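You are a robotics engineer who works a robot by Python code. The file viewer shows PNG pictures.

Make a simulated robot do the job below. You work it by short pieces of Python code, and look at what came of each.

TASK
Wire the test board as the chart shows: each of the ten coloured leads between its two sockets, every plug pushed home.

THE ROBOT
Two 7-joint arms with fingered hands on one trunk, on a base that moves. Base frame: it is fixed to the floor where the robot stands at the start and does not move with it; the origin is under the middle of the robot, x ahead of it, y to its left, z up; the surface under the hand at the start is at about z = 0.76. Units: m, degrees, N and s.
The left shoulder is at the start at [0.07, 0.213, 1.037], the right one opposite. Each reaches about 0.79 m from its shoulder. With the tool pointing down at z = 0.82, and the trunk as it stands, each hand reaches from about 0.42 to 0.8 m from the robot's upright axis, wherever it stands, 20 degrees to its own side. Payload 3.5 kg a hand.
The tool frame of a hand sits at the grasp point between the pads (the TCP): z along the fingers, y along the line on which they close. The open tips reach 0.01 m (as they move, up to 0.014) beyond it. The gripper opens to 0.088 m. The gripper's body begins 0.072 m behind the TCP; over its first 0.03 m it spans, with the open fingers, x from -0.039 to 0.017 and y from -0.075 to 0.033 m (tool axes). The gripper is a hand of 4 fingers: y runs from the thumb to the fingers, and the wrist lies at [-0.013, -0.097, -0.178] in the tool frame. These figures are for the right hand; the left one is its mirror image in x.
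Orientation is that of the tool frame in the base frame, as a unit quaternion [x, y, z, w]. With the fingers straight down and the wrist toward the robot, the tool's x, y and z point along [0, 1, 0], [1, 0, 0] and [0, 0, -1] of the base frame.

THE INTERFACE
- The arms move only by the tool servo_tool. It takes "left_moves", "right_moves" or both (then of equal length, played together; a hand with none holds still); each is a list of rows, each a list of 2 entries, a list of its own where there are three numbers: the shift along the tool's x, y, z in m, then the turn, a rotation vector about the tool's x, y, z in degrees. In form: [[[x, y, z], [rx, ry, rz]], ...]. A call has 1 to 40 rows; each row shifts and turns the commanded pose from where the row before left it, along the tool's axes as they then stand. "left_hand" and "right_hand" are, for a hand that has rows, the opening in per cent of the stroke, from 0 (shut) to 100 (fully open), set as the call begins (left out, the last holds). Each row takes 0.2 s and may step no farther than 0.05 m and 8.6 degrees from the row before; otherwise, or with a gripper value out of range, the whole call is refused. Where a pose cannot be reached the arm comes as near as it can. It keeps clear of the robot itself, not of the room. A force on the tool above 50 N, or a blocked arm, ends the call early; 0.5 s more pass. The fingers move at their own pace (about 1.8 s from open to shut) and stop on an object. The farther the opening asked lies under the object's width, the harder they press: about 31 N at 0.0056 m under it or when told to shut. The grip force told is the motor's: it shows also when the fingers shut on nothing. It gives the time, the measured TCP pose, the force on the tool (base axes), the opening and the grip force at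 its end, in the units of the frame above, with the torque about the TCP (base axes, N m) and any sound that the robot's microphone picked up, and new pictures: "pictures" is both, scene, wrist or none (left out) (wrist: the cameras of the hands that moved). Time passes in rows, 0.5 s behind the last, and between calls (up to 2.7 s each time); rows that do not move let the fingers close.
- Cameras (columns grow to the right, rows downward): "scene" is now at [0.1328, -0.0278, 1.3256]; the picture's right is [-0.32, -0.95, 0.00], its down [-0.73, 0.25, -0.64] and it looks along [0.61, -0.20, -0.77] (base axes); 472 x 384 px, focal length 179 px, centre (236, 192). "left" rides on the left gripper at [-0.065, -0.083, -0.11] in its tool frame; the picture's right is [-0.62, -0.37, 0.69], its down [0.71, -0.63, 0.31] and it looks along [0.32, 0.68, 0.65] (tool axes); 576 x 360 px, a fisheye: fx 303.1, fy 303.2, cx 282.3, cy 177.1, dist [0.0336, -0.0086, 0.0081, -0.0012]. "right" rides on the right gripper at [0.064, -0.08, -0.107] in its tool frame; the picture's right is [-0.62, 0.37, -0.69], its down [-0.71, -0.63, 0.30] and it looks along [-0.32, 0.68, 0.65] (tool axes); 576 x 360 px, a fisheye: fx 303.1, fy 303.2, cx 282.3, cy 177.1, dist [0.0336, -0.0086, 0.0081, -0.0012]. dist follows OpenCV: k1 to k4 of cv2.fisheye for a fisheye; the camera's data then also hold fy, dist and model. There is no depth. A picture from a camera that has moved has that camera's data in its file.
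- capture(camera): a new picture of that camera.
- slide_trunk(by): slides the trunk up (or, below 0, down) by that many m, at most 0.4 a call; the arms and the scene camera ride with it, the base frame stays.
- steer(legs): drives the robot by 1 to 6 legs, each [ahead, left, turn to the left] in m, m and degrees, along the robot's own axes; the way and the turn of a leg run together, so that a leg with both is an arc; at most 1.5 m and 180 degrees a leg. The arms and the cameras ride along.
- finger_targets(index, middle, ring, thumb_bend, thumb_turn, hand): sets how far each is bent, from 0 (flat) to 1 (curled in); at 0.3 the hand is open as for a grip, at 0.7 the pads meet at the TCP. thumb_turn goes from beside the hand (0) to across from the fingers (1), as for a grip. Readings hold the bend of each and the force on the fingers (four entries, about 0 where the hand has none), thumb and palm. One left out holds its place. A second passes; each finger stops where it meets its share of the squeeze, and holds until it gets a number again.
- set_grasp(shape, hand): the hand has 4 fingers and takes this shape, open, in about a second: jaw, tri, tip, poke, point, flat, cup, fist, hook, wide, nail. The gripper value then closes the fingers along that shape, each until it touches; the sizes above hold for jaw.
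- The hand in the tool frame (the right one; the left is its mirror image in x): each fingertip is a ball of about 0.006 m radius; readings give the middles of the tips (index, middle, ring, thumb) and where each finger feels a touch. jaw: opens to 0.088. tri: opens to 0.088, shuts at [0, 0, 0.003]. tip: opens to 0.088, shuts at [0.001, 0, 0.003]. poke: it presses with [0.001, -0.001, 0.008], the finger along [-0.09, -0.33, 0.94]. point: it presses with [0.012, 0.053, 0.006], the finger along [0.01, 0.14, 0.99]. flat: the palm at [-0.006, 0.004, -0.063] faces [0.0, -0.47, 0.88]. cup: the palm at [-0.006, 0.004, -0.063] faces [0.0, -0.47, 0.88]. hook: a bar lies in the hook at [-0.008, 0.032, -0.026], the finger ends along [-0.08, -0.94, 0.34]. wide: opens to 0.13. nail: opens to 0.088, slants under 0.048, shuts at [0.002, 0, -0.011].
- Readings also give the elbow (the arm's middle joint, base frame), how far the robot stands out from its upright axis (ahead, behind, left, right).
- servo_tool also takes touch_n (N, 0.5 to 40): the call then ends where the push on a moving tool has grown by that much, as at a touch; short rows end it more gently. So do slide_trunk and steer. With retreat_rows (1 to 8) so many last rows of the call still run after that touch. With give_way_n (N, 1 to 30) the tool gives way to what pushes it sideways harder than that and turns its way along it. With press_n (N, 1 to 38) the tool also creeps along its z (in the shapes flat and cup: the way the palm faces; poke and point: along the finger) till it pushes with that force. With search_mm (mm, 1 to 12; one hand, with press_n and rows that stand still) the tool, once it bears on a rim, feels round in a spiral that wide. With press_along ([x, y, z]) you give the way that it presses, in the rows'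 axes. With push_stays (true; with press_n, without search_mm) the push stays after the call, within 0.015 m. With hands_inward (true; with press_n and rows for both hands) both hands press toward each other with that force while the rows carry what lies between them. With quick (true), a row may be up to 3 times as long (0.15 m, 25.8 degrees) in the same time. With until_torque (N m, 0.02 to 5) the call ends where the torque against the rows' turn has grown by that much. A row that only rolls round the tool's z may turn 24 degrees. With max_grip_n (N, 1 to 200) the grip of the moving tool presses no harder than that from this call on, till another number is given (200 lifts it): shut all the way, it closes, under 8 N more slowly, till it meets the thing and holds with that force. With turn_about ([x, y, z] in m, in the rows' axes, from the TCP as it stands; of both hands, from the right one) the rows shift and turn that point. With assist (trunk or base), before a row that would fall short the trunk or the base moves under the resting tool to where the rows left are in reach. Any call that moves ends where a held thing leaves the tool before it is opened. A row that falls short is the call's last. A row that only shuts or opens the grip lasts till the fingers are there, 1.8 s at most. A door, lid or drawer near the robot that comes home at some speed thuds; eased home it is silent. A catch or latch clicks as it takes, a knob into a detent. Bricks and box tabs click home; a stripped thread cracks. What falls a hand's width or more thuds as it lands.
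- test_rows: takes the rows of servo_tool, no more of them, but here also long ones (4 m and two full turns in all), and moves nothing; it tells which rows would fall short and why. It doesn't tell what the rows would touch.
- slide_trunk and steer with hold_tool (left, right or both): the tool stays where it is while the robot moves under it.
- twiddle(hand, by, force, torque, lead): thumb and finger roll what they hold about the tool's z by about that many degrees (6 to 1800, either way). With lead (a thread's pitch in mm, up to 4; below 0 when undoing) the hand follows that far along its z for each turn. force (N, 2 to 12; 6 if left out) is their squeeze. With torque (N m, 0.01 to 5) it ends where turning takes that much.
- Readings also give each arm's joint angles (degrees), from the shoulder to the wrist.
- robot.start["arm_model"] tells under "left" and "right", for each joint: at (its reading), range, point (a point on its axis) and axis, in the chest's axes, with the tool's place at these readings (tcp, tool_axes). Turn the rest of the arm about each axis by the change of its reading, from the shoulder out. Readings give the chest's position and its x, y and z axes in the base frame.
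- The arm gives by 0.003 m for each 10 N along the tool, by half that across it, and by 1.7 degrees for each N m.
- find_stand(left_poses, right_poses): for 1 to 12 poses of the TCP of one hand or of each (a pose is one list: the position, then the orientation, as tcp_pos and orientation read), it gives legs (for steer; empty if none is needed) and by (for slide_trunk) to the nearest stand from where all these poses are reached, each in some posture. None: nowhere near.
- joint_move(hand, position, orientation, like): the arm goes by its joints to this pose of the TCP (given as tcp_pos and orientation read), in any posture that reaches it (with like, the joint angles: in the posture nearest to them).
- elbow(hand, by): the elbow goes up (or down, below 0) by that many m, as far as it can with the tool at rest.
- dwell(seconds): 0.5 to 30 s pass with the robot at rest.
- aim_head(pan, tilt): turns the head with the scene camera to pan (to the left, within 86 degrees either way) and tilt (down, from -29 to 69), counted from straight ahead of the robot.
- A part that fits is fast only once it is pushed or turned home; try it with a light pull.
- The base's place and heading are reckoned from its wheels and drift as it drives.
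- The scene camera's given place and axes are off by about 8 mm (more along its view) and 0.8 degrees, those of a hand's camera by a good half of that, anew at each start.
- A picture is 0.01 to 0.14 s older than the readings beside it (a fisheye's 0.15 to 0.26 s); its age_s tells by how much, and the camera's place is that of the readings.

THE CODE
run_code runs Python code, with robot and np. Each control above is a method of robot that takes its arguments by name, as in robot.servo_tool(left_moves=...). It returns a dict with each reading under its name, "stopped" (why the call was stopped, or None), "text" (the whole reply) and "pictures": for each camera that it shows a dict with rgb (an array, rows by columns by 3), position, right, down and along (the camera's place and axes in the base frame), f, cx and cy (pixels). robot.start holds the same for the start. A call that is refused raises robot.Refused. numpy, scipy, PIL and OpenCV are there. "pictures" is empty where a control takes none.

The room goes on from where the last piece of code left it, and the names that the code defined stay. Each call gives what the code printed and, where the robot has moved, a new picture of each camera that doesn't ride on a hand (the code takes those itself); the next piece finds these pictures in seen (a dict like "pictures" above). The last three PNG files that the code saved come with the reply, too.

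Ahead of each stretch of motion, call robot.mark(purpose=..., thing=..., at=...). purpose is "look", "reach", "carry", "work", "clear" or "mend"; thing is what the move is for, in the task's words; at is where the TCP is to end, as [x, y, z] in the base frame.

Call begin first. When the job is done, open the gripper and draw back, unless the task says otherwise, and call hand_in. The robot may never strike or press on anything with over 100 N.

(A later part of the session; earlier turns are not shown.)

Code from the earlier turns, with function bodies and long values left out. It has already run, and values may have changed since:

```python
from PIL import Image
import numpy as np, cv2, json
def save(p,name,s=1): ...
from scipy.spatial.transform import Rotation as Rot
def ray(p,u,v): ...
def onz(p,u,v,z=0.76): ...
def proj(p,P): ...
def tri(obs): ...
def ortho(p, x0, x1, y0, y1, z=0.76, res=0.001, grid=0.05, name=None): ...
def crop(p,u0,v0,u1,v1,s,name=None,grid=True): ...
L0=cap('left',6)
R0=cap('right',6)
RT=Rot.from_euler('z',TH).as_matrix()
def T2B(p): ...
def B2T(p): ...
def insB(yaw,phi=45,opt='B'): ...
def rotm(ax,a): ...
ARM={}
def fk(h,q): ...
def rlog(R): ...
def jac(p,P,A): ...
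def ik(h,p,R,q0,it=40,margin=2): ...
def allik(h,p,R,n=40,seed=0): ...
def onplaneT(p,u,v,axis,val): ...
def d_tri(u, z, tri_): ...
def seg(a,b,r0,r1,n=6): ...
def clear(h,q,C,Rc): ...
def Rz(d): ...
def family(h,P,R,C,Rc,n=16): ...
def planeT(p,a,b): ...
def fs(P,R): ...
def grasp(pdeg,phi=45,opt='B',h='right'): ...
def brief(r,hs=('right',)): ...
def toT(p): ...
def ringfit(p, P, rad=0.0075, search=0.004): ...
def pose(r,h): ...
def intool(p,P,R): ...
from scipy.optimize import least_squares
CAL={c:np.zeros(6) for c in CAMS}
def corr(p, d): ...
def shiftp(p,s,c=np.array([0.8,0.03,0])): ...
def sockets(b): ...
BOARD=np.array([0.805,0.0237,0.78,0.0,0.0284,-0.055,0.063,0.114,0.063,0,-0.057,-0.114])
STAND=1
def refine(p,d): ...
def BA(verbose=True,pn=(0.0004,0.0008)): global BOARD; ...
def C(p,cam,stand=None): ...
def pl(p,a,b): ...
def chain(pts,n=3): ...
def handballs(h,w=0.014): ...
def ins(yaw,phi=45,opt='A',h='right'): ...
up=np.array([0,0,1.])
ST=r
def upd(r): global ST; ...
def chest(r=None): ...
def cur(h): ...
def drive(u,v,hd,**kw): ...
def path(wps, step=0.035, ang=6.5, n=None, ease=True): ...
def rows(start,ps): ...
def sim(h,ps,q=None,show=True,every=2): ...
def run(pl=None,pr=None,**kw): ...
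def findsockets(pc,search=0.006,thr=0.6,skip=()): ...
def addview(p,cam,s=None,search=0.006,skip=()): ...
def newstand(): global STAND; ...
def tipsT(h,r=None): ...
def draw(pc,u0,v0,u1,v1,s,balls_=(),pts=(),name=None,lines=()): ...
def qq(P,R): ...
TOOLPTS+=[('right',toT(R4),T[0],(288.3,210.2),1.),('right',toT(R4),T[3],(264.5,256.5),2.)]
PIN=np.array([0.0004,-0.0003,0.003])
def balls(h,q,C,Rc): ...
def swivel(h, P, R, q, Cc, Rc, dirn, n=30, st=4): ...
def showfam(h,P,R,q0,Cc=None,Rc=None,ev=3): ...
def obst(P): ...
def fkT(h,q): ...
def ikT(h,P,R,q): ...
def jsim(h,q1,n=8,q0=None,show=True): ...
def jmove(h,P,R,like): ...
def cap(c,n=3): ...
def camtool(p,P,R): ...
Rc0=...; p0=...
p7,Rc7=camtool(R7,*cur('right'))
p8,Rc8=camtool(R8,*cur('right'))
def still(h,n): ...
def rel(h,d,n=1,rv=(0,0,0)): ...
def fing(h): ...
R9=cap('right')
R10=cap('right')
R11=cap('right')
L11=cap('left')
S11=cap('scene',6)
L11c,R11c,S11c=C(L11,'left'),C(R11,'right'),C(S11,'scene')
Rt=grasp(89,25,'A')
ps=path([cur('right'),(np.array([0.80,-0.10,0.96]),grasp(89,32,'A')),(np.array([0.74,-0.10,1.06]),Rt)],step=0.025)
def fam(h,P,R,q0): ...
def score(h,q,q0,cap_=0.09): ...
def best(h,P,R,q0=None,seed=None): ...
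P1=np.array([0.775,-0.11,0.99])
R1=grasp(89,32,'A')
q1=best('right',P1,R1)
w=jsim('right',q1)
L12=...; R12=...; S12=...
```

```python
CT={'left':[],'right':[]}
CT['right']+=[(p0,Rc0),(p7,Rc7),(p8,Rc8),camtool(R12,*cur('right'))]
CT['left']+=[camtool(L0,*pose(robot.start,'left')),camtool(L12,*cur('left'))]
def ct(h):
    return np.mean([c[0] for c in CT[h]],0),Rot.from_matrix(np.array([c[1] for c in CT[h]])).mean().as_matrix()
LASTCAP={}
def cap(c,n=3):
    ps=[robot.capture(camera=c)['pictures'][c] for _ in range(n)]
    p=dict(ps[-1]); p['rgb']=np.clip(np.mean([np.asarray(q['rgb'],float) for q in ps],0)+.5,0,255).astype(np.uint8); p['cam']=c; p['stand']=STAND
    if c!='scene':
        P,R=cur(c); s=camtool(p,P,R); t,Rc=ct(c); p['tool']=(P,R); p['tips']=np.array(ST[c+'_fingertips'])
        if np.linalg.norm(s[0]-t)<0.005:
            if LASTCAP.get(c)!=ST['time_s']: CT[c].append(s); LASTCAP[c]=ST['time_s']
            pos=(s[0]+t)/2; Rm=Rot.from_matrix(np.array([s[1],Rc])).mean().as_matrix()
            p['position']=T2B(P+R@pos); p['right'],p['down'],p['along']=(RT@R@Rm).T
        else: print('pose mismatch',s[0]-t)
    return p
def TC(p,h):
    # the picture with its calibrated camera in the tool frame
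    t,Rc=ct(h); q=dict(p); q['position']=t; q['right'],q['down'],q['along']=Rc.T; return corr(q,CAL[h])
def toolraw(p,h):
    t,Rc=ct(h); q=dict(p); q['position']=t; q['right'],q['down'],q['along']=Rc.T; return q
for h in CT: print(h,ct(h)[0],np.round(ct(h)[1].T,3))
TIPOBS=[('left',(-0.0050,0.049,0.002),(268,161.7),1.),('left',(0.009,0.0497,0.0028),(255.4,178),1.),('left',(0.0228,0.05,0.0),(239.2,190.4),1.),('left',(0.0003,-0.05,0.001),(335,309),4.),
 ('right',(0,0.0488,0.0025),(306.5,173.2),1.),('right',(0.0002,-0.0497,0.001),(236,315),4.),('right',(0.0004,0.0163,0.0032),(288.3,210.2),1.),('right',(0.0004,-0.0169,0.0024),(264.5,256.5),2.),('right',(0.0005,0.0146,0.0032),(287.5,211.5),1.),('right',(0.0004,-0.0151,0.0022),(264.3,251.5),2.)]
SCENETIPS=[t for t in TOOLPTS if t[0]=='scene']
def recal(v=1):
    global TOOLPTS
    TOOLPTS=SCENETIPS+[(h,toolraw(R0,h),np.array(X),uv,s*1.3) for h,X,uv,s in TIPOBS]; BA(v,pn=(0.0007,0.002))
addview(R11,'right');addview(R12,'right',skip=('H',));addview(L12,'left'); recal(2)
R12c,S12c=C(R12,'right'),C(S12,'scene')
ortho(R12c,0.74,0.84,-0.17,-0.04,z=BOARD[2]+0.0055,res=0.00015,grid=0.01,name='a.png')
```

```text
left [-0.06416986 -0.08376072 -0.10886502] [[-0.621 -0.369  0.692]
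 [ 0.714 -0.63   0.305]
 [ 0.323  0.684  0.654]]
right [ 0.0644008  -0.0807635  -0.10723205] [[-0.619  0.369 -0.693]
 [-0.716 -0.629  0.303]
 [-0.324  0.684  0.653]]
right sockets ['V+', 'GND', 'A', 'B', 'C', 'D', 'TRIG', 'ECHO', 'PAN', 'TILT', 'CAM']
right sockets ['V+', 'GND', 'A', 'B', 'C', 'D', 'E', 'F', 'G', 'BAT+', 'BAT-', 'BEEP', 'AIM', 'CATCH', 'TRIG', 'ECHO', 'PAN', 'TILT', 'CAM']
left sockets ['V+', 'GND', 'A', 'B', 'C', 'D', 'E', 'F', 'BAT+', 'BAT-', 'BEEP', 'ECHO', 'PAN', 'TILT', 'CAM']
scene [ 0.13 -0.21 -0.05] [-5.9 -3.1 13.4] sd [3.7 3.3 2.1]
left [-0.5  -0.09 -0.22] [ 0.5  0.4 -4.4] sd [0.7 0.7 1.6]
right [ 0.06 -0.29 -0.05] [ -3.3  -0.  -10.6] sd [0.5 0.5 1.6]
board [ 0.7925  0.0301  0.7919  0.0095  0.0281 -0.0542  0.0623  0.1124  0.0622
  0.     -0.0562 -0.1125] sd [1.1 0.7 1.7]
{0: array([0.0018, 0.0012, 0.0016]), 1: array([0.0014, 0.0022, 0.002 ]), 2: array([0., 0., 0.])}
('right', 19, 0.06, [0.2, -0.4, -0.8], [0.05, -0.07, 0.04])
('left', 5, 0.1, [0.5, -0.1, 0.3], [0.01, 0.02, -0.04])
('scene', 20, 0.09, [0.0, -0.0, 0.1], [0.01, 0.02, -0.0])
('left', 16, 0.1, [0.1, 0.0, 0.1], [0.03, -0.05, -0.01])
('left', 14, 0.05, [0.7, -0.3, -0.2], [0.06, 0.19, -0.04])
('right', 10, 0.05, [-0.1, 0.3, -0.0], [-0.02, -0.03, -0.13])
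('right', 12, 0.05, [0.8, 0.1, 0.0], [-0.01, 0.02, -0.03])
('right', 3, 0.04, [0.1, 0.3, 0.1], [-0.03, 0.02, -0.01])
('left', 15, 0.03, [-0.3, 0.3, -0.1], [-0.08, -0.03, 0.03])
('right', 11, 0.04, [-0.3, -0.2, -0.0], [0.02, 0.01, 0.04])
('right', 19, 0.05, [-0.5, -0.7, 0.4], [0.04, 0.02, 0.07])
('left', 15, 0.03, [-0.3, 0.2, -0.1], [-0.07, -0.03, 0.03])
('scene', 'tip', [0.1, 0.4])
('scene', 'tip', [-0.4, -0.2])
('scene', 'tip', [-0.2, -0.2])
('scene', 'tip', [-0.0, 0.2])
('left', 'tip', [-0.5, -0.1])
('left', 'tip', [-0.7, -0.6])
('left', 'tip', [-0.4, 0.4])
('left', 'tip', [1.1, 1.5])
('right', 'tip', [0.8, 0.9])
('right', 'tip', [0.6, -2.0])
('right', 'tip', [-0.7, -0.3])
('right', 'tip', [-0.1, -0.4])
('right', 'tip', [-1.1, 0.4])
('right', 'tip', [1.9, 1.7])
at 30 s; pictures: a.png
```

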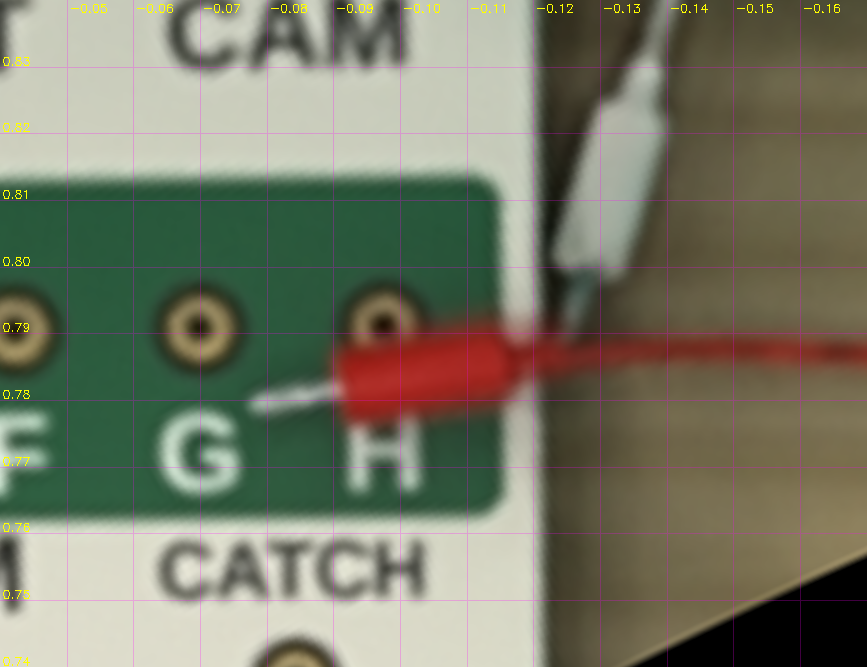

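```python
from scipy.ndimage import map_coordinates, gaussian_filter1d
PR,PL,PP=0.0055,0.026,0.0135
def unit(x): x=np.array(x,float); return x/np.linalg.norm(x)
def outline(pc,F,a,r=None,L=None):
    r=r or PR; L=L or PL
    d=unit(F-0.5*L*a-pc['position']); n=unit(np.cross(a,d)); m=unit(np.cross(n,a)); ap=a-(a@d)*d
    if m@ap<0: m=-m
    X=[];N=[]
    for s in np.linspace(0.0015,L-0.0015,13):
        for sg in (1,-1): X.append(F-s*a+sg*r*n); N.append(sg*n)
    for th in np.radians([25,38,51,129,142,155]):
        X.append(F+r*(np.cos(th)*n+np.sin(th)*m)); N.append(unit(ap))
    for th in np.radians([25,38,142,155]):
        X.append(F-L*a+r*(np.cos(th)*n-np.sin(th)*m)); N.append(-unit(ap))
    return np.array(X),np.array(N)
def occluded(pc,X,B,pad=0.001):
    if B is None or len(B)==0: return np.zeros(len(X),bool)
    o=pc['position']; D=X-o; L=np.linalg.norm(D,axis=1); D=D/L[:,None]; V=B[:,:3]-o; t=D@V.T
    dist=np.sqrt(np.maximum((V**2).sum(1)[None]-t**2,0))
    return ((dist<B[None,:,3]+pad)&(t<L[:,None]-0.003)&(t>0.03)).any(1)
def feat(p):
    if 'feat' not in p:
        im=p['rgb'].astype(np.float32); s=im.sum(2,keepdims=True)+45
        p['feat']=np.concatenate([im/s*3.0,0.45*np.log(s)],2)
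    return p['feat']
def edges(pc,X,N,w):
    f=feat(pc); uv=proj(pc,X); n2=proj(pc,X+N*1e-4)-uv; n2/=np.linalg.norm(n2,axis=1)[:,None]
    t=np.arange(-w-1.5,w+1.51,0.25); S=uv[:,None]+t[None,:,None]*n2[:,None]
    prof=np.stack([map_coordinates(f[...,c],[S[...,1],S[...,0]],order=1,mode='nearest') for c in range(4)],-1)
    g=np.linalg.norm(gaussian_filter1d(prof,2.5,axis=1,order=1),axis=-1)*4
    gw=g*np.exp(-0.5*(t/(1.3*w))**2); gw[:,np.abs(t)>w]=0; i=gw.argmax(1); k=np.arange(len(X)); i=np.clip(i,1,len(t)-2)
    den=g[k,i-1]-2*g[k,i]+g[k,i+1]; dt=np.where(den<0,0.5*(g[k,i-1]-g[k,i+1])/np.minimum(den,-1e-9),0)
    H,W=f.shape[:2]; ok=(uv[:,0]>2)&(uv[:,0]<W-3)&(uv[:,1]>2)&(uv[:,1]<H-3)&(np.abs(dt)<=1)
    return uv+(t[i]+0.25*np.clip(dt,-1,1))[:,None]*n2,n2,g[k,i]*ok
def fitplug(views,F,a,prior=None,free=False,ws=(4,3,2,1.5,1.2),tips=()):
    # views: [(pc,occluder balls)], prior(F,a)->residuals, tips: [(pc,u,v)] seen pin tips
    F=np.array(F,float); a=unit(a); rl=np.array([PR,PL])
    for w in ws:
        e1=unit(np.cross(a,[0.3,0.5,0.81])); e2=np.cross(a,e1); M=[]
        for pc,B in views:
            X,N=outline(pc,F,a,*rl); E,n2,g=edges(pc,X,N,w); ok=(~occluded(pc,X,B))&(g>0.02)
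            M.append((pc,E,n2,ok*np.clip(g/max(np.median(g[ok]) if ok.any() else 1,1e-6),0,1)))
        def un(x): return F+x[:3],unit(a+x[3]*e1+x[4]*e2),(rl+x[5:7] if free else rl)
        def res(x):
            F2,a2,r2_=un(x); o=[((proj(pc,outline(pc,F2,a2,*r2_)[0])-E)*n2).sum(1)*wt/0.5 for pc,E,n2,wt in M]
            o+=[(proj(pc,F2+PP*a2)-np.array([u,v]))/0.25 for pc,u,v in tips]
            o.append(x[:3]/0.01); o.append(x[3:5]/0.3)
            if prior: o.append(np.array(prior(F2,a2),float))
            return np.concatenate(o)
        s=least_squares(res,np.zeros(7 if free else 5),x_scale=[1e-3]*3+[0.05]*2+([1e-3]*2 if free else []),loss='cauchy',f_scale=max(1.0,w*0.7))
        F,a,rl=un(s.x)
    q=[(int((wt>0).sum()),int((np.abs(((proj(pc,outline(pc,F,a,*rl)[0])-E)*n2).sum(1))[wt>0]<0.7).sum())) for pc,E,n2,wt in M]
    if free: print('r,L',rl)
    return F,a,q
def plugpic(pc,F,a,half=45,s=7,pts=(),B=None,c=None):
    c=proj(pc,F-0.004*a) if c is None else c; u0,v0=int(c[0]-half),int(c[1]-half); im=crop(pc,u0,v0,u0+2*half,v0+2*half,s)
    f=lambda uv:(int(round((uv[0]-u0)*s)),int(round((uv[1]-v0)*s)))
    X,_=outline(pc,F,a); oc=occluded(pc,X,B)
    for uv,o in zip(proj(pc,X),oc):
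        if not o: cv2.circle(im,f(uv),1,(0,255,255),-1)
    cv2.circle(im,f(proj(pc,F+PP*a)),3,(255,0,255),1); cv2.circle(im,f(proj(pc,F)),2,(255,0,255),1)
    for X in pts: cv2.drawMarker(im,f(proj(pc,X)),(0,255,0),cv2.MARKER_CROSS,9,1)
    return im
def lying(z): return lambda F,a:[(F[2]-z)/0.0002,a[2]/0.005]
def dirv(d): return np.array([np.cos(np.radians(d)),np.sin(np.radians(d)),0])
zb=BOARD[2]+0.0055
F,a,q=fitplug([(R12c,None)],[0.7822,-0.0905,zb],dirv(100.5),lying(zb),free=True); print(F,a,q)
ims=[plugpic(R12c,F,a,40,5)]
def thumbballs(h,w=0.010):
    g=w/2; b=chain([(0,-g-0.005,0.003,0.0062),(0,-g-0.011,-0.009,0.009),(0,-g-0.018,-0.034,0.009),(0.002,-0.028,-0.06,0.013)],6)
    return b
def inhand(y0=-0.0005): return lambda F,a:[((F-0.013*a)[1]-y0)/0.0003,a[1]/0.03]
a0=np.array([np.cos(np.radians(43)),0,np.sin(np.radians(43))])
for p,y0 in ((R9,-0.001),(R10,-0.001),(R11,-0.0005)):
    pc=TC(p,'right'); F_,a_,q=fitplug([(pc,thumbballs('right'))],PIN+0.012*a0,a0,inhand(y0),ws=(5,4,3,2,1.5,1.2))
    n=np.array([a_[2],0,-a_[0]]); print(np.round(F_,4),np.round(a_,3),q,'phi',np.degrees(np.arctan2(a_[2],a_[0])),'off',(F_-PIN)@n,'along',(F_-PIN)@a_)
    ims.append(plugpic(pc,F_,a_,40,5,B=thumbballs('right')))
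Image.fromarray(np.hstack(ims)).save('a.png')
```

```text
r,L [0.0055297  0.02505542]
[ 0.78196694 -0.09059981  0.79741914] [-1.29350943e-01  9.91598877e-01 -2.75201423e-05] [(28, 26)]
[ 0.0084 -0.0009  0.0121] [0.697 0.003 0.718] [(18, 18)] phi 45.85154196736517 off -0.0005727042983008749 along 0.01211099700516492
[ 0.0076 -0.0011  0.0122] [ 0.669 -0.004  0.744] [(18, 18)] phi 48.04277986497426 off -0.0007420646502673593 along 0.011643507967995511
[ 0.009  -0.0006  0.0123] [ 0.79  -0.005  0.613] [(16, 16)] phi 37.77763702701978 off -0.002118008381988542 along 0.01251694956409238
at 30 s; pictures: a.png
```

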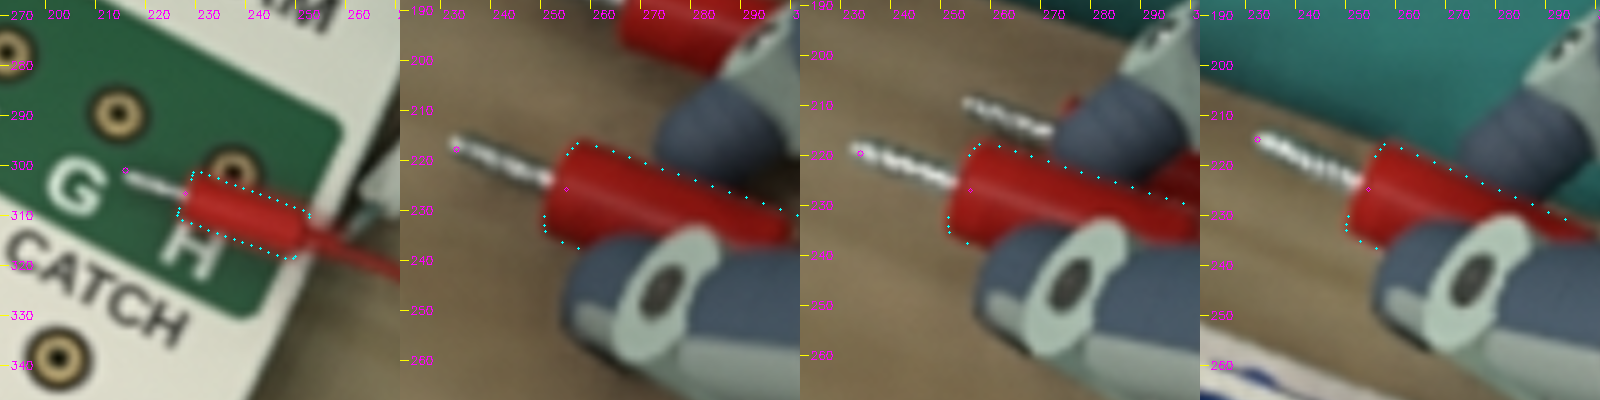

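```python
R11c,L11c=C(R11,'right'),C(L11,'left')
def pnp(pc,search=0.004,skip=(),thr=0.6,show=True):
    # re-seat a calibrated picture on the board by its sockets
    o=findsockets(pc,search,thr,skip); sk=sockets(BOARD)
    if not o: return pc
    ks=list(o); X=np.array([sk[k] for k in ks]); U=np.array([o[k] for k in ks])
    f=lambda d:np.r_[((proj(corr(pc,d),X)-U)/0.12).ravel(),d[:3]/0.002,d[3:]/0.0008]
    s=least_squares(f,np.zeros(6),x_scale=1e-3,loss='soft_l1',f_scale=2)
    q=corr(pc,s.x)
    if show: print('pnp',len(ks),'rms %.2f'%np.sqrt(((proj(q,X)-U)**2).mean()),np.round(s.x[3:]*1e3,1),np.round(np.degrees(s.x[:3]),2))
    return q
R11p,L11p=pnp(R11c),pnp(L11c)
tip,e=tri([(R11p,232.3,214.7),(L11p,513,168)]); print(tip,e)
fc,e=tri([(R11p,254.5,224.5),(L11p,522.3,160)]); print(fc,e)
rr,e=tri([(R11p,300,241),(L11p,541.5,143.5)]); print(rr,e)
a=unit(tip-fc); print(a,np.linalg.norm(tip-fc))
F,a,q=fitplug([(R11p,None),(L11p,None)],fc,a,tips=[(R11p,232.3,214.7),(L11p,513,168)],ws=(2,1.5,1.2)); print(F,a,q,'elev',np.degrees(np.arcsin(a[2])))
Image.fromarray(np.hstack([plugpic(R11p,F,a,40,6),plugpic(L11p,F,a,40,6)])).save('a.png')
```

```text
pnp 11 rms 0.04 [-0.4 -0.3 -0.1] [0.02 0.04 0.03]
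pnp 16 rms 0.03 [-0.2  0.2 -0.1] [-0.08 -0.02  0.01]
[ 0.88103578 -0.02928631  0.8932514 ] [array([ 0., -0.]), array([0., 0.])]
[ 0.8795886  -0.04376607  0.89419799] [array([ 0.2, -0.2]), array([0. , 0.1])]
[ 0.87383114 -0.07132039  0.90342624] [array([ 1.2, -0.7]), array([0. , 0.6])]
[ 0.09923968  0.99294403 -0.06491249] 0.01458266147904184
[ 0.87919688 -0.04321571  0.89445162] [0.07274058 0.9973493  0.00178539] [(16, 15), (27, 21)] elev 0.10229561849368596
at 30 s; pictures: a.png
```

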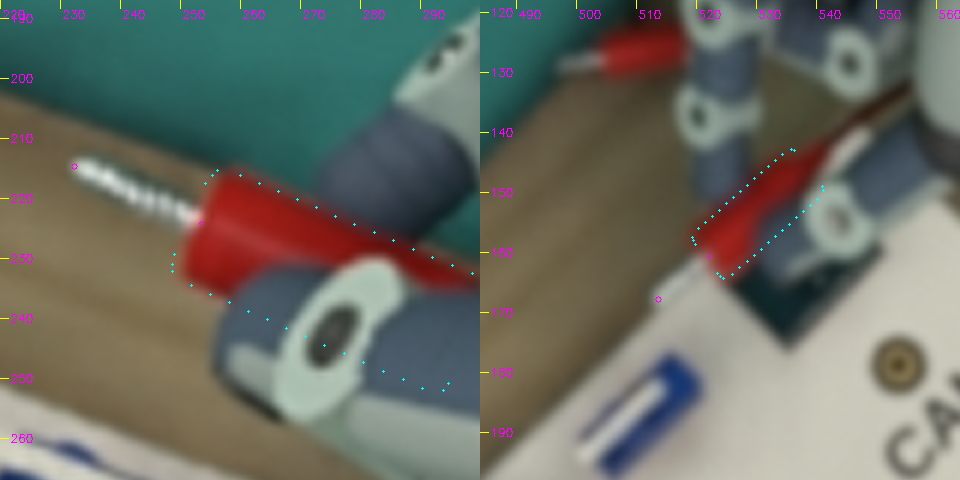

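```python
PL,PP=0.025,0.0143
F,a,q=fitplug([(pnp(R12c,skip=('H',)),None)],[0.7822,-0.0905,zb],dirv(100.5),lying(zb),tips=[(R12c,216.3,302.7)],ws=(2,1.5,1.2)); yaw=np.degrees(np.arctan2(a[1],a[0])); print(F,yaw,q)
Pg=F-0.0125*a; Rg=grasp(yaw,44,'A'); Tg=Pg-Rg@PIN+0.0023*up
pr=path([cur('right'),(Tg+0.06*up,Rg),(Tg+0.022*up,Rg)],n=12)
Lo=(np.array([0.80,0.27,0.97]),grasp(-90,45,'A','left'))
pl=path([cur('left'),(np.array([0.82,0.24,1.06]),grasp(-90,25,'A','left')),Lo],n=12)
Q=sim('right',pr,every=4);Q=sim('left',pl,every=4)
print(robot.test_rows(left_moves=rows(cur('left'),pl),right_moves=rows(cur('right'),pr))['text'][:300])
```

```text
pnp 18 rms 0.04 [-0.5 -0.8  0.4] [0.03 0.03 0.07]
[ 0.78208882 -0.09017848  0.79741518] 101.73625191960379 [(23, 23)]
0 [ 0.777 -0.105  0.975] [136.  -1. -27. 128. -56.  21.  -4.] elb [ 0.61 -0.16  1.37] chart 0.127 
4 [ 0.783 -0.105  0.917] [121.   8. -25. 116. -62.  19. -12.] elb [ 0.65 -0.21  1.31] rwall 0.100 
8 [ 0.785 -0.105  0.859] [107.  15. -20. 101. -67.  14. -16.] elb [ 0.67 -0.24  1.23] rwall 0.076 
11 [ 0.785 -0.105  0.824] [100.  16. -18.  96. -67.  15. -16.] elb [ 0.67 -0.24  1.2 ] rwall 0.075 
right clear {'chart': 0.104, 'sheet': 0.469, 'rwall': 0.075, 'bwall': 0.16} end q [100.  16. -18.  96. -67.  15. -16.]
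0 [0.853 0.127 1.142] [148.   6.  43.  93.  43. -19.  -3.] elb [0.53 0.27 1.42] bwall 0.104 
4 [0.83  0.214 1.091] [146.  33.  36. 109.  30.  -8. -11.] elb [0.51 0.41 1.38] bwall 0.128 
8 [0.811 0.258 1.023] [137.  54.  29. 112.  14.  -6. -24.] elb [0.48 0.49 1.3 ] sheet 0.111 
11 [0.8  0.27 0.97] [125.  61.  28. 109.   0.  -9. -30.] elb [0.48 0.51 1.25] sheet 0.082 
left clear {'chart': 0.167, 'sheet': 0.082, 'rwall': 0.465, 'bwall': 0.104} end q [125.  61.  28. 109.   0.  -9. -30.]
every row is in reach
left fingertips at the last pose, as now bent (base frame): [[0.887, 0.023, 0.973], [0.89, 0.032, 0.962], [0.894, 0.044, 0.955], [0.793, 0.055, 0.97]]
right fingertips at the last pose, as now bent (base frame): [[0.718, -0.314, 0.825], [0.72, -0.35, 0.846], [0.716, -0.363, 0.8
at 32 s; pictures: scene
```

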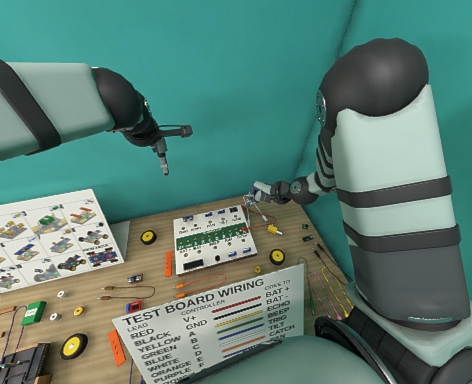

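```python
robot.mark(purpose='mend',thing='red lead',at=list(T2B(Tg)))
upd(robot.set_grasp(shape='tip',hand='left'))
r=run(pl=pl,pr=pr,right_hand=22,left_hand=22)
R13=cap('right');L13=cap('left'); save(R13,'a.png',2); save(L13,'b.png',2)
addview(L13,'left',skip=('H',));addview(R13,'right',skip=('H',)); recal(1)
R13c=pnp(C(R13,'right'),skip=('H',)); zb=BOARD[2]+0.0055
F2,a2,q=fitplug([(R13c,np.c_[thumbballs('right',0.02)[:,:3]@cur('right')[1].T+cur('right')[0],thumbballs('right')[:,3]])],F,a,lying(zb)); print(F2,np.degrees(np.arctan2(a2[1],a2[0])),q)
Lx=TC(L13,'left')
Image.fromarray(np.hstack([plugpic(R13c,F2,a2,45,7),draw(Lx,240,185,330,275,7,[np.r_[t,0.006] for t in L13['tips']])])).save('c.png'); print(L13['tips'])
```

```text
t 37.0 stopped None base [0.2982, -0.0469, -12.1] chest [0.3006, -0.0494, 1.1786]
left T [0.7978 0.2716 0.9707] F [0.2, 0.8, 0.1] w 0.019 gf 0.0 q [126.7, 60.9, 26.5, 109.4, 0.3, -8.9, -29.6] elbT [0.476 0.512 1.248]
right T [ 0.7862 -0.1068  0.8218] F [0.6, -0.2, 0.0] w 0.0162 gf 0.0 q [99.9, 17.3, -16.8, 95.8, -66.2, 14.7, -16.9] elbT [ 0.666 -0.248  1.196]
  err left [-2.2  1.6  0.7] [ 0.4  0.2 -0.2]
  err right [ 0.8 -2.1 -1.8] [-0.1 -0.2 -0. ]
left sockets ['V+', 'GND', 'A', 'B', 'BAT+', 'BAT-', 'BEEP', 'TRIG']
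right sockets ['GND', 'A', 'B', 'C', 'D', 'E', 'F', 'G', 'BAT-', 'BEEP', 'AIM', 'CATCH', 'PAN', 'TILT', 'CAM']
scene [ 0.14 -0.17 -0.07] [-6.2 -3.  13.3] sd [3.7 3.3 2.1]
left [-0.47 -0.11 -0.27] [ 0.5  0.8 -5.9] sd [0.7 0.6 1.3]
right [ 0.05 -0.24 -0.06] [ -3.2  -0.3 -12.3] sd [0.5 0.5 1.2]
board [ 0.7916  0.0293  0.7938  0.0095  0.028  -0.0541  0.0622  0.1121  0.0621
  0.     -0.0561 -0.1122] sd [0.8 0.5 1.1]
{0: array([0.0026, 0.0007, 0.0013]), 1: array([0.0014, 0.0016, 0.0022]), 2: array([0., 0., 0.])}
pnp 15 rms 0.05 [-0.2 -0.2 -0.2] [-0.    0.06  0.05]
[ 0.77908685 -0.09201897  0.79931457] 120.48743490395094 [(5, 5)]
[[ 0.0003  0.0153  0.0028]
 [ 0.0068 -0.0034 -0.0391]
 [ 0.0213 -0.0062 -0.0463]
 [ 0.     -0.0158  0.0026]]
at 37 s; pictures: scene, a.png, b.png, c.png
```

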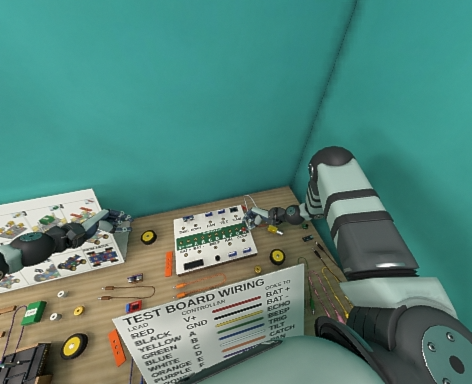

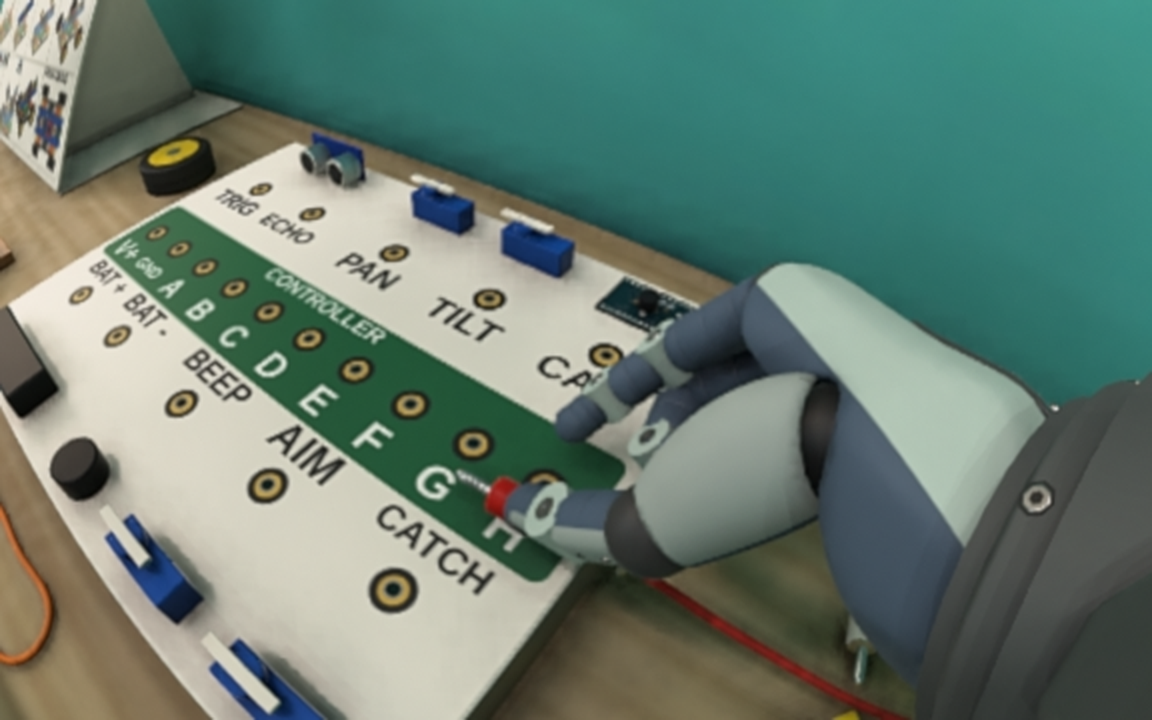

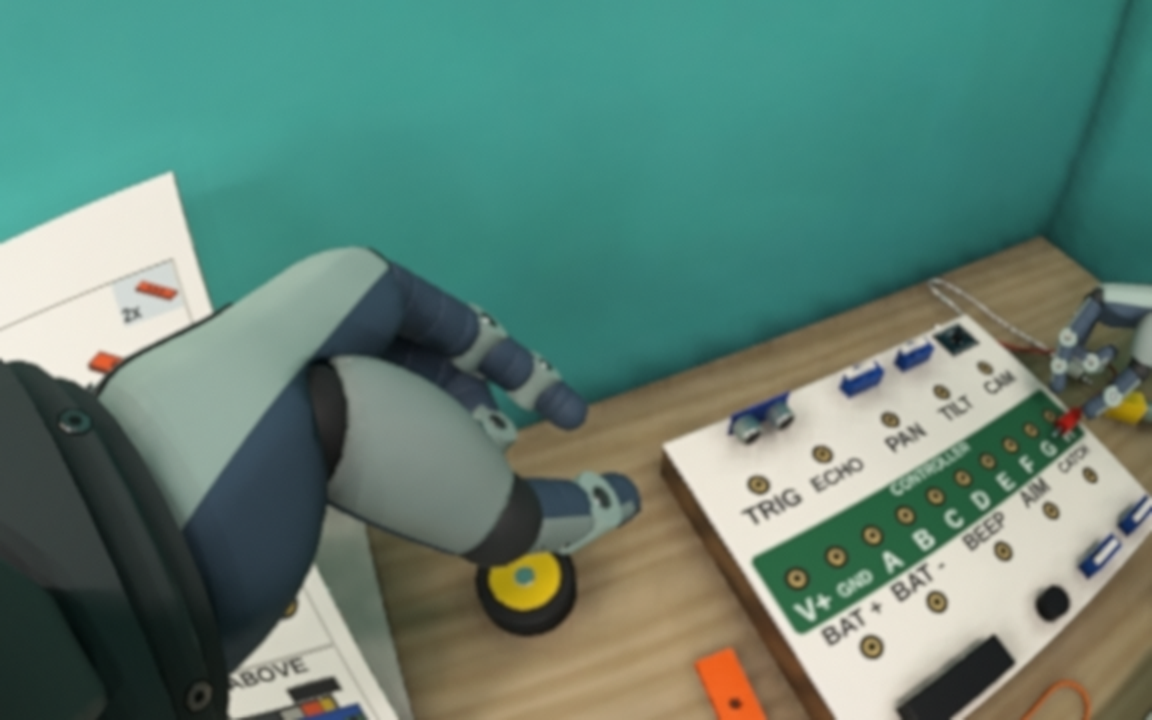

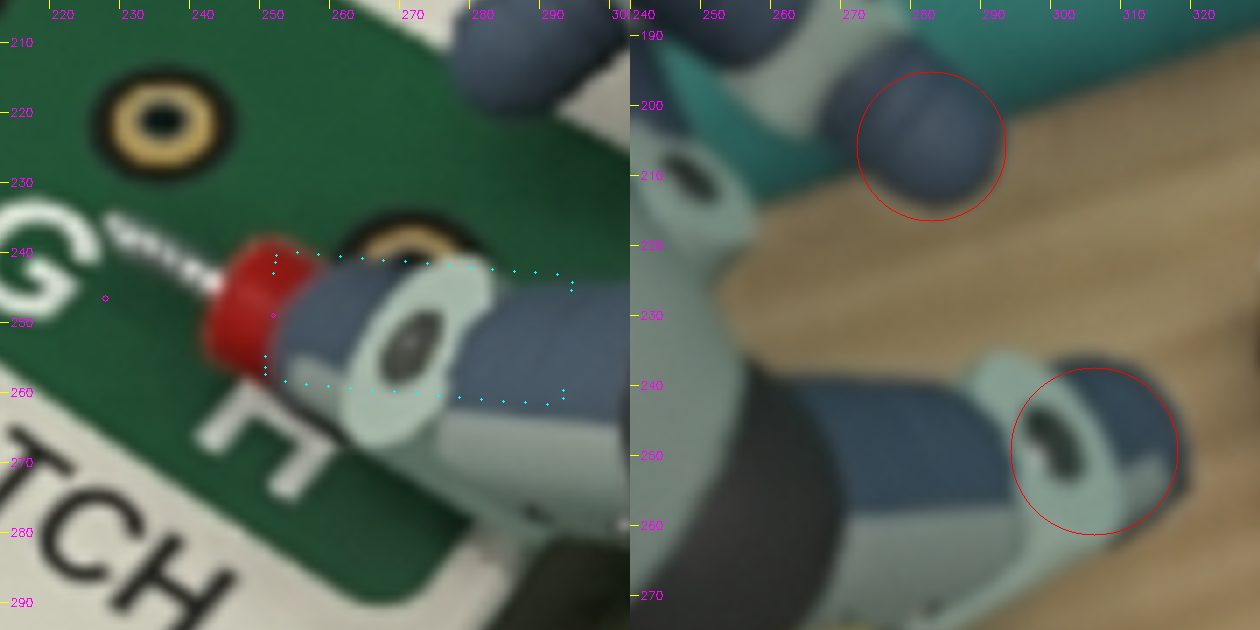

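```python
TIPOBS+=[('left',(0.0002,0.0155,0.003),(282,204),1.),('left',(0.0002,-0.0158,0.0025),(307.3,248.5),2.)]
recal(0); R13c=pnp(C(R13,'right'),skip=('H',)); L13c=pnp(C(L13,'left'),search=0.003,skip=('H',)); zb=BOARD[2]+0.0055
t=onz(R13c,228,234.6,zb); f=onz(R13c,246.3,246,zb); print(t,f,np.degrees(np.arctan2(*(t-f)[[1,0]])),np.linalg.norm(t-f))
a=[ortho(p,0.755,0.815,-0.135,-0.06,z=zb,res=0.00015,grid=0.01) for p in (pnp(C(R12,'right'),skip=('H',)),R13c,L13c)]
Image.fromarray(np.hstack(a)).save('a.png')
```

```text
pnp 15 rms 0.05 [-0.2 -0.2 -0.2] [-0.    0.06  0.05]
pnp 8 rms 0.04 [-0.6  0.1  0. ] [-0.02 -0.09 -0.  ]
[ 0.77830482 -0.07417504  0.79938988] [ 0.7785627  -0.08809862  0.79938988] 91.06107077733633 0.013925968132429765
pnp 18 rms 0.04 [-0.3 -0.6  0.6] [0.05 0.01 0.06]
at 37 s; pictures: a.png
```

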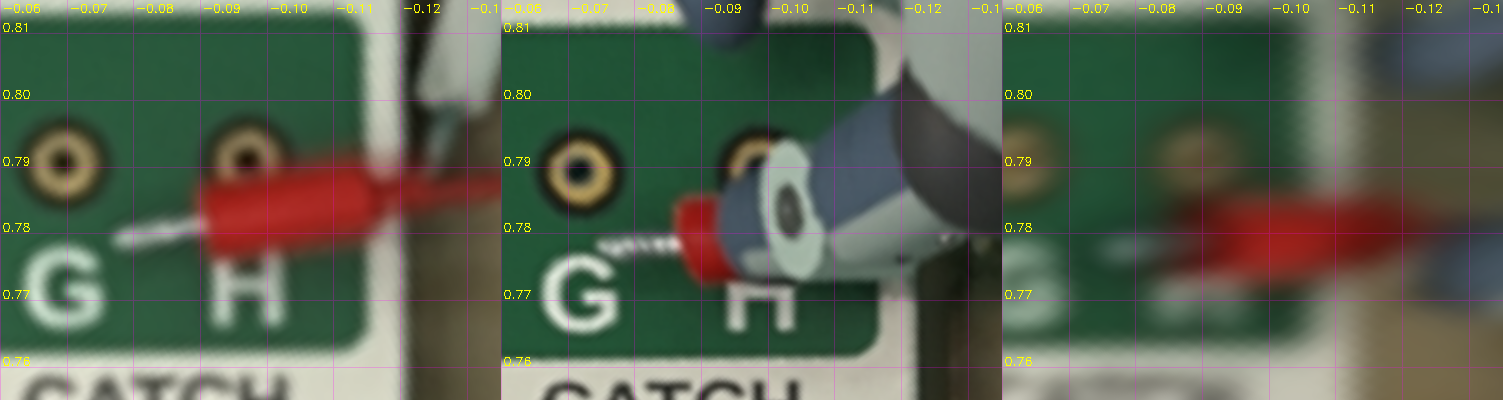

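```python
def handB(h,w=0.010):
    P,R=cur(h); b=thumbballs(h,w); 
    if h=='left': b[:,0]*=-1
    return np.c_[b[:,:3]@R.T+P,b[:,3]]
def down_touch(h,Pc,R,zs,opening=None,tn=1.5,pre=0.007):
    T=np.array([Pc[0],Pc[1],zs+0.0078])-R@PIN
    ps=path([cur(h),(T+pre*up,R)],step=0.008,ang=4)+path([(T+pre*up,R),(T-0.005*up,R)],step=0.002,ease=False)
    kw={h+'_hand':opening} if opening is not None else {}
    r=run(**{'p'+h[0]:ps},touch_n=tn,**kw); fing(h); return r
def pinch(h,n=3.5,k=3):
    r=run(**{'p'+h[0]:still(h,k)},**{h+'_hand':0},max_grip_n=n); fing(h); return r
def phioff(h,F,a,P,R):
    f=R.T@(F-P)-PIN; b=R.T@a; s=1 if h=='right' else -1; n=unit([b[2],0,-b[0]])*(1 if b[0]>0 else -1)
    return 'phi %.1f skew %.1f off %.1f along %.1f y %.1f'%(np.degrees(np.arctan2(b[2],abs(b[0]))),np.degrees(np.arcsin(b[1])),(f@n)*1e3,(f@b)*1e3,(f-(f@b)*b)[1]*1e3)
def inhandfit(p,h,F=None,a=None,phi=44,ws=(5,4,3,2,1.5,1.2)):
    s=1 if h=='right' else -1; a0=np.array([s*np.cos(np.radians(phi)),0,np.sin(np.radians(phi))]) if a is None else a
    b=thumbballs(h); b[:,0]*=s; pc=TC(p,h); y0=-0.0006
    F,a,q=fitplug([(pc,b)],PIN+0.012*a0 if F is None else F,a0,inhand(y0),ws=ws)
    print(phioff(h,F,a,np.zeros(3),np.eye(3)),q); return F,a,plugpic(pc,F,a,36,5,B=b,c=proj(pc,PIN+0.008*a0))
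Rg=grasp(93,44,'A'); Pg=np.array([0.7795,-0.100])
robot.mark(purpose='mend',thing='red lead',at=list(T2B([*Pg,0.804])))
down_touch('right',Pg,Rg,BOARD[2])
A=[cap('right',1)]
pinch('right'); A.append(cap('right',1))
robot.mark(purpose='carry',thing='red lead',at=list(T2B([0.82,-0.11,1.10])))
r=run(pr=rel('right',(0,0,0.03),4)); fing('right'); A.append(cap('right',1)); B=cap('left',1)
ims=[inhandfit(p,'right')[2] for p in A]; Image.fromarray(np.hstack(ims+[crop(B,504,160,576,232,5)])).save('a.png')
```

```text
t 39.3 stopped stopped in row 9 (right hand): the force on the tool changed by as much as was asked; the commanded pose now lies on the row's line, as far along as the tool got base [0.2982, -0.0469, -12.1] chest [0.3008, -0.0479, 1.1771]
right T [ 0.78   -0.1008  0.8058] F [0.6, 0.8, 0.5] w 0.0166 gf 0.1 q [98.2, 16.8, -14.6, 101.0, -64.4, 24.9, -16.9] elbT [ 0.67  -0.245  1.192]
  err right [0.1 1.6 7.2] [-0.   0.3  0.2]
right ff [0.0, 0.1, 0.0, 0.0, 0.1, 0.0] tips [0.0003, 0.0149, 0.0045] [0.0, -0.0159, 0.0032] []
t 40.5 stopped None base [0.2982, -0.0469, -12.1] chest [0.3006, -0.0478, 1.1771]
right T [ 0.7796 -0.1009  0.8057] F [-0.5, 1.1, 0.9] w 0.007 gf 3.6 q [98.2, 16.9, -14.6, 101.0, -64.4, 24.9, -17.0] elbT [ 0.67  -0.245  1.192]
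  err right [-0.5 -0.1 -0.1] [0. 0. 0.]
right ff [3.6, 0.0, 0.0, 0.0, 4.5, 0.0] tips [0.0011, 0.0074, 0.0033] [0.0002, -0.0114, 0.0034] ['right_touch: [[0.0015, 0.0048, 0.0039], -, -, [-0.0014, -0.008, 0.0056]]']
t 41.7 stopped None base [0.2982, -0.0469, -12.1] chest [0.3006, -0.0478, 1.1771]
right T [ 0.7801 -0.1017  0.8354] F [-0.5, -0.2, -0.1] w 0.0058 gf 2.7 q [103.9, 16.4, -16.5, 106.2, -64.4, 23.9, -17.1] elbT [ 0.668 -0.246  1.216]
  err right [ 0.5 -0.8 -0.3] [-0.1 -0.1  0. ]
right ff [2.9, 0.1, 0.1, 0.0, 2.7, 0.0] tips [0.0012, 0.0091, 0.0039] [-0.0001, -0.0112, 0.0031] ['right_touch: [[0.0007, 0.0051, 0.0044], -, -, [-0.0013, -0.0069, 0.0038]]']
phi 42.7 skew 0.1 off -1.6 along 9.7 y -0.3 [(7, 6)]
phi 48.0 skew 0.1 off -1.5 along 9.8 y -0.3 [(15, 15)]
phi 44.1 skew 0.0 off -1.9 along 9.5 y -0.3 [(12, 12)]
at 42 s; pictures: scene, a.png
```

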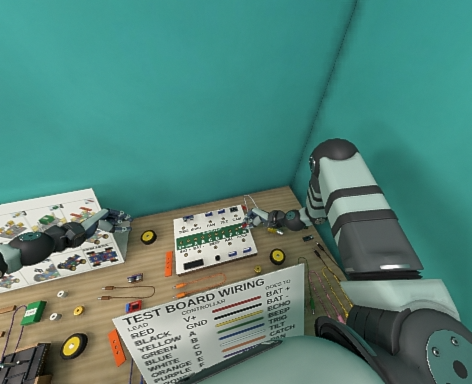

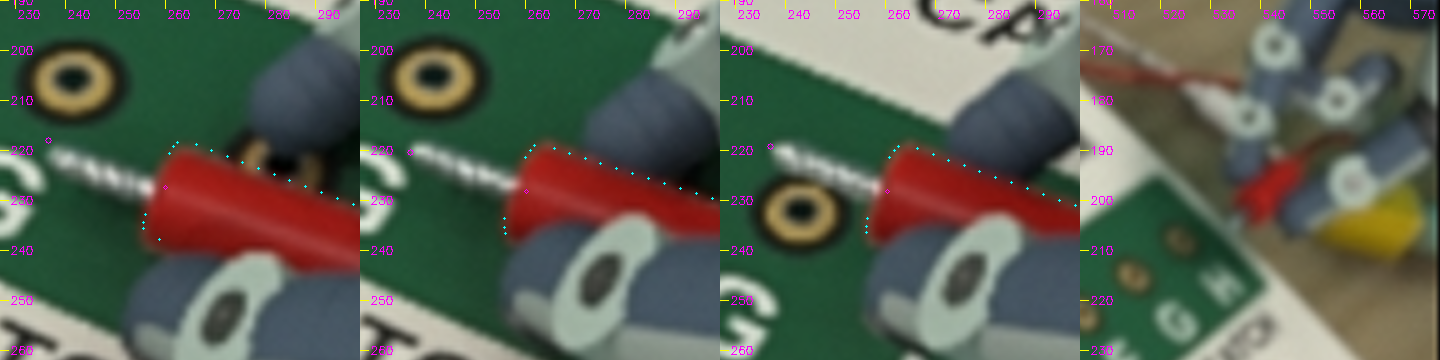

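```python
A2=[cap('right',1)]
P_,R_=cur('right')
r=run(pr=path([cur('right'),(np.array([0.785,-0.10,0.915]),R_)],step=0.025)); fing('right'); A2.append(cap('right',1)); B2=cap('left',1); S14=cap('scene',1)
ims=[inhandfit(p,'right')[2] for p in [A[-1]]+A2]; Image.fromarray(np.hstack(ims+[crop(B2,504,110,576,182,5)])).save('a.png')
crop(S14,200,160,320,270,7,'b.png')
```

```text
t 43.2 stopped None base [0.2982, -0.0469, -12.1] chest [0.3006, -0.0478, 1.1771]
right T [ 0.7842 -0.0979  0.9163] F [0.5, 0.5, -0.2] w 0.0058 gf 3.6 q [120.4, 13.4, -21.5, 116.7, -62.7, 19.2, -13.1] elbT [ 0.647 -0.231  1.3  ]
  err right [-0.8  2.1  1.3] [ 0.1  0.1 -0. ]
right ff [2.8, 0.0, 0.0, 0.0, 2.7, 0.0] tips [0.0012, 0.0091, 0.0039] [-0.0001, -0.0112, 0.0031] ['right_touch: [[-0.0006, 0.0053, 0.0039], -, -, [-0.0007, -0.0068, 0.0039]]']
phi 43.8 skew -0.1 off -2.1 along 9.3 y -0.3 [(14, 14)]
phi 44.3 skew -0.0 off -2.1 along 9.3 y -0.3 [(12, 12)]
phi 40.2 skew -0.3 off -2.9 along 8.5 y -0.3 [(10, 10)]
at 43 s; pictures: scene, a.png, b.png
```

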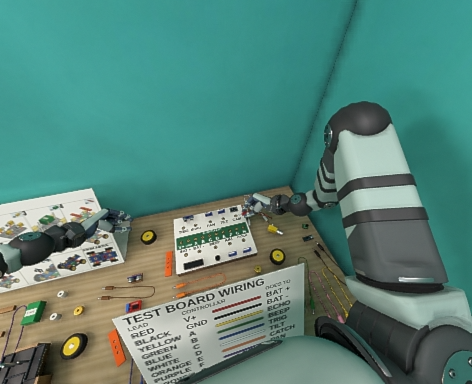

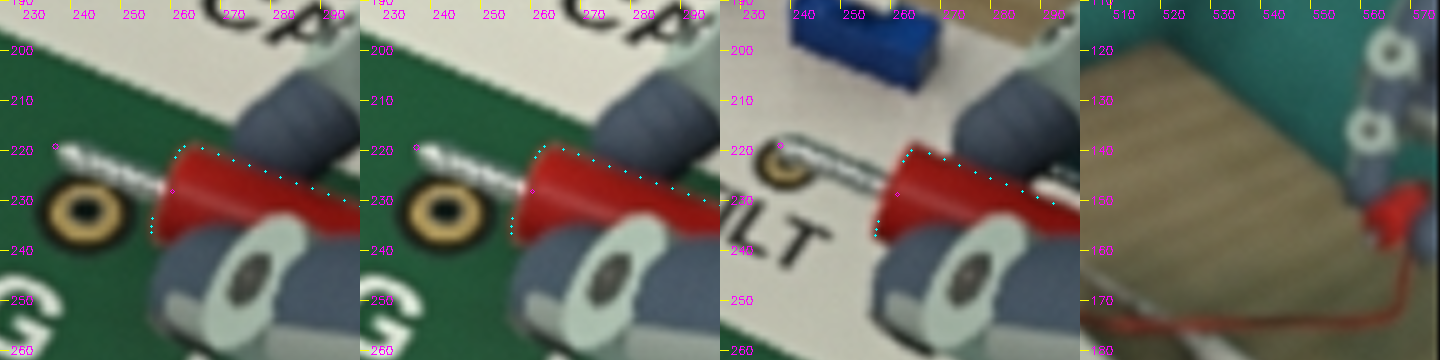

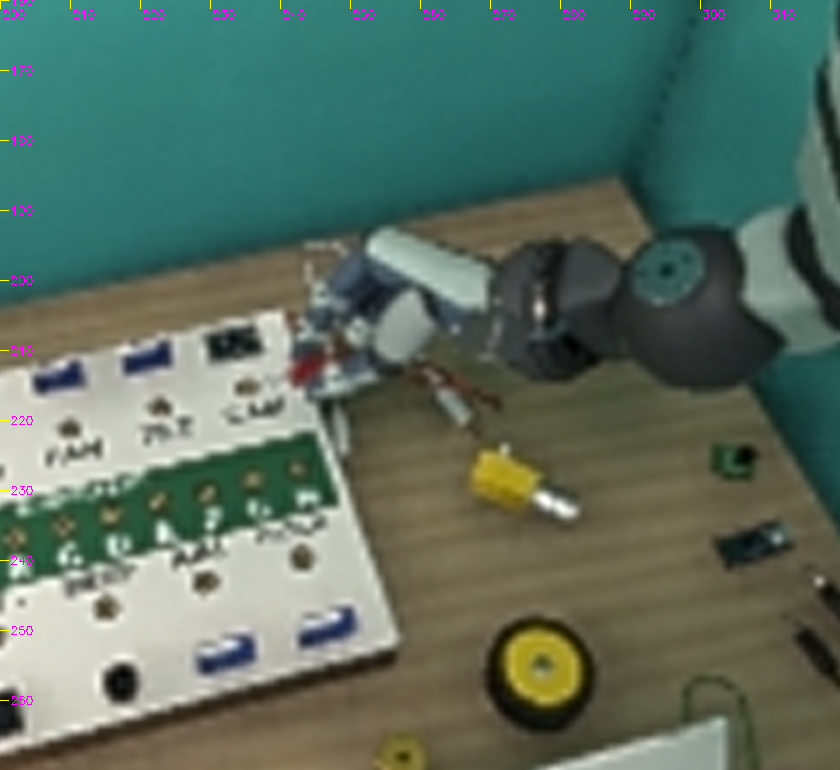

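```python
p1=cap('right',3); l1=cap('left',3)
r=upd(robot.dwell(seconds=2)); fing('right'); print(r['time_s'],r['right_grip_width'])
p2=cap('right',3); l2_=cap('left',3)
ims=[inhandfit(p,'right')[2] for p in [p1,p2]]
Image.fromarray(np.vstack([np.hstack([crop(p,228,200,308,260,9) for p in (p1,p2)]),np.hstack([crop(p,536,130,576,170,18) for p in (l1,l2_)])])).save('a.png')
```

```text
right ff [2.9, 0.0, 0.0, 0.0, 2.8, 0.0] tips [0.0012, 0.0091, 0.0039] [-0.0001, -0.0112, 0.0031] ['right_touch: [[0.0001, 0.0053, 0.0045], -, -, [-0.001, -0.0069, 0.0041]]']
45.2 0.0058
phi 40.1 skew -0.3 off -3.0 along 8.4 y -0.3 [(10, 10)]
phi 39.9 skew -0.2 off -3.0 along 8.4 y -0.3 [(11, 11)]
at 45 s; pictures: scene, a.png
```

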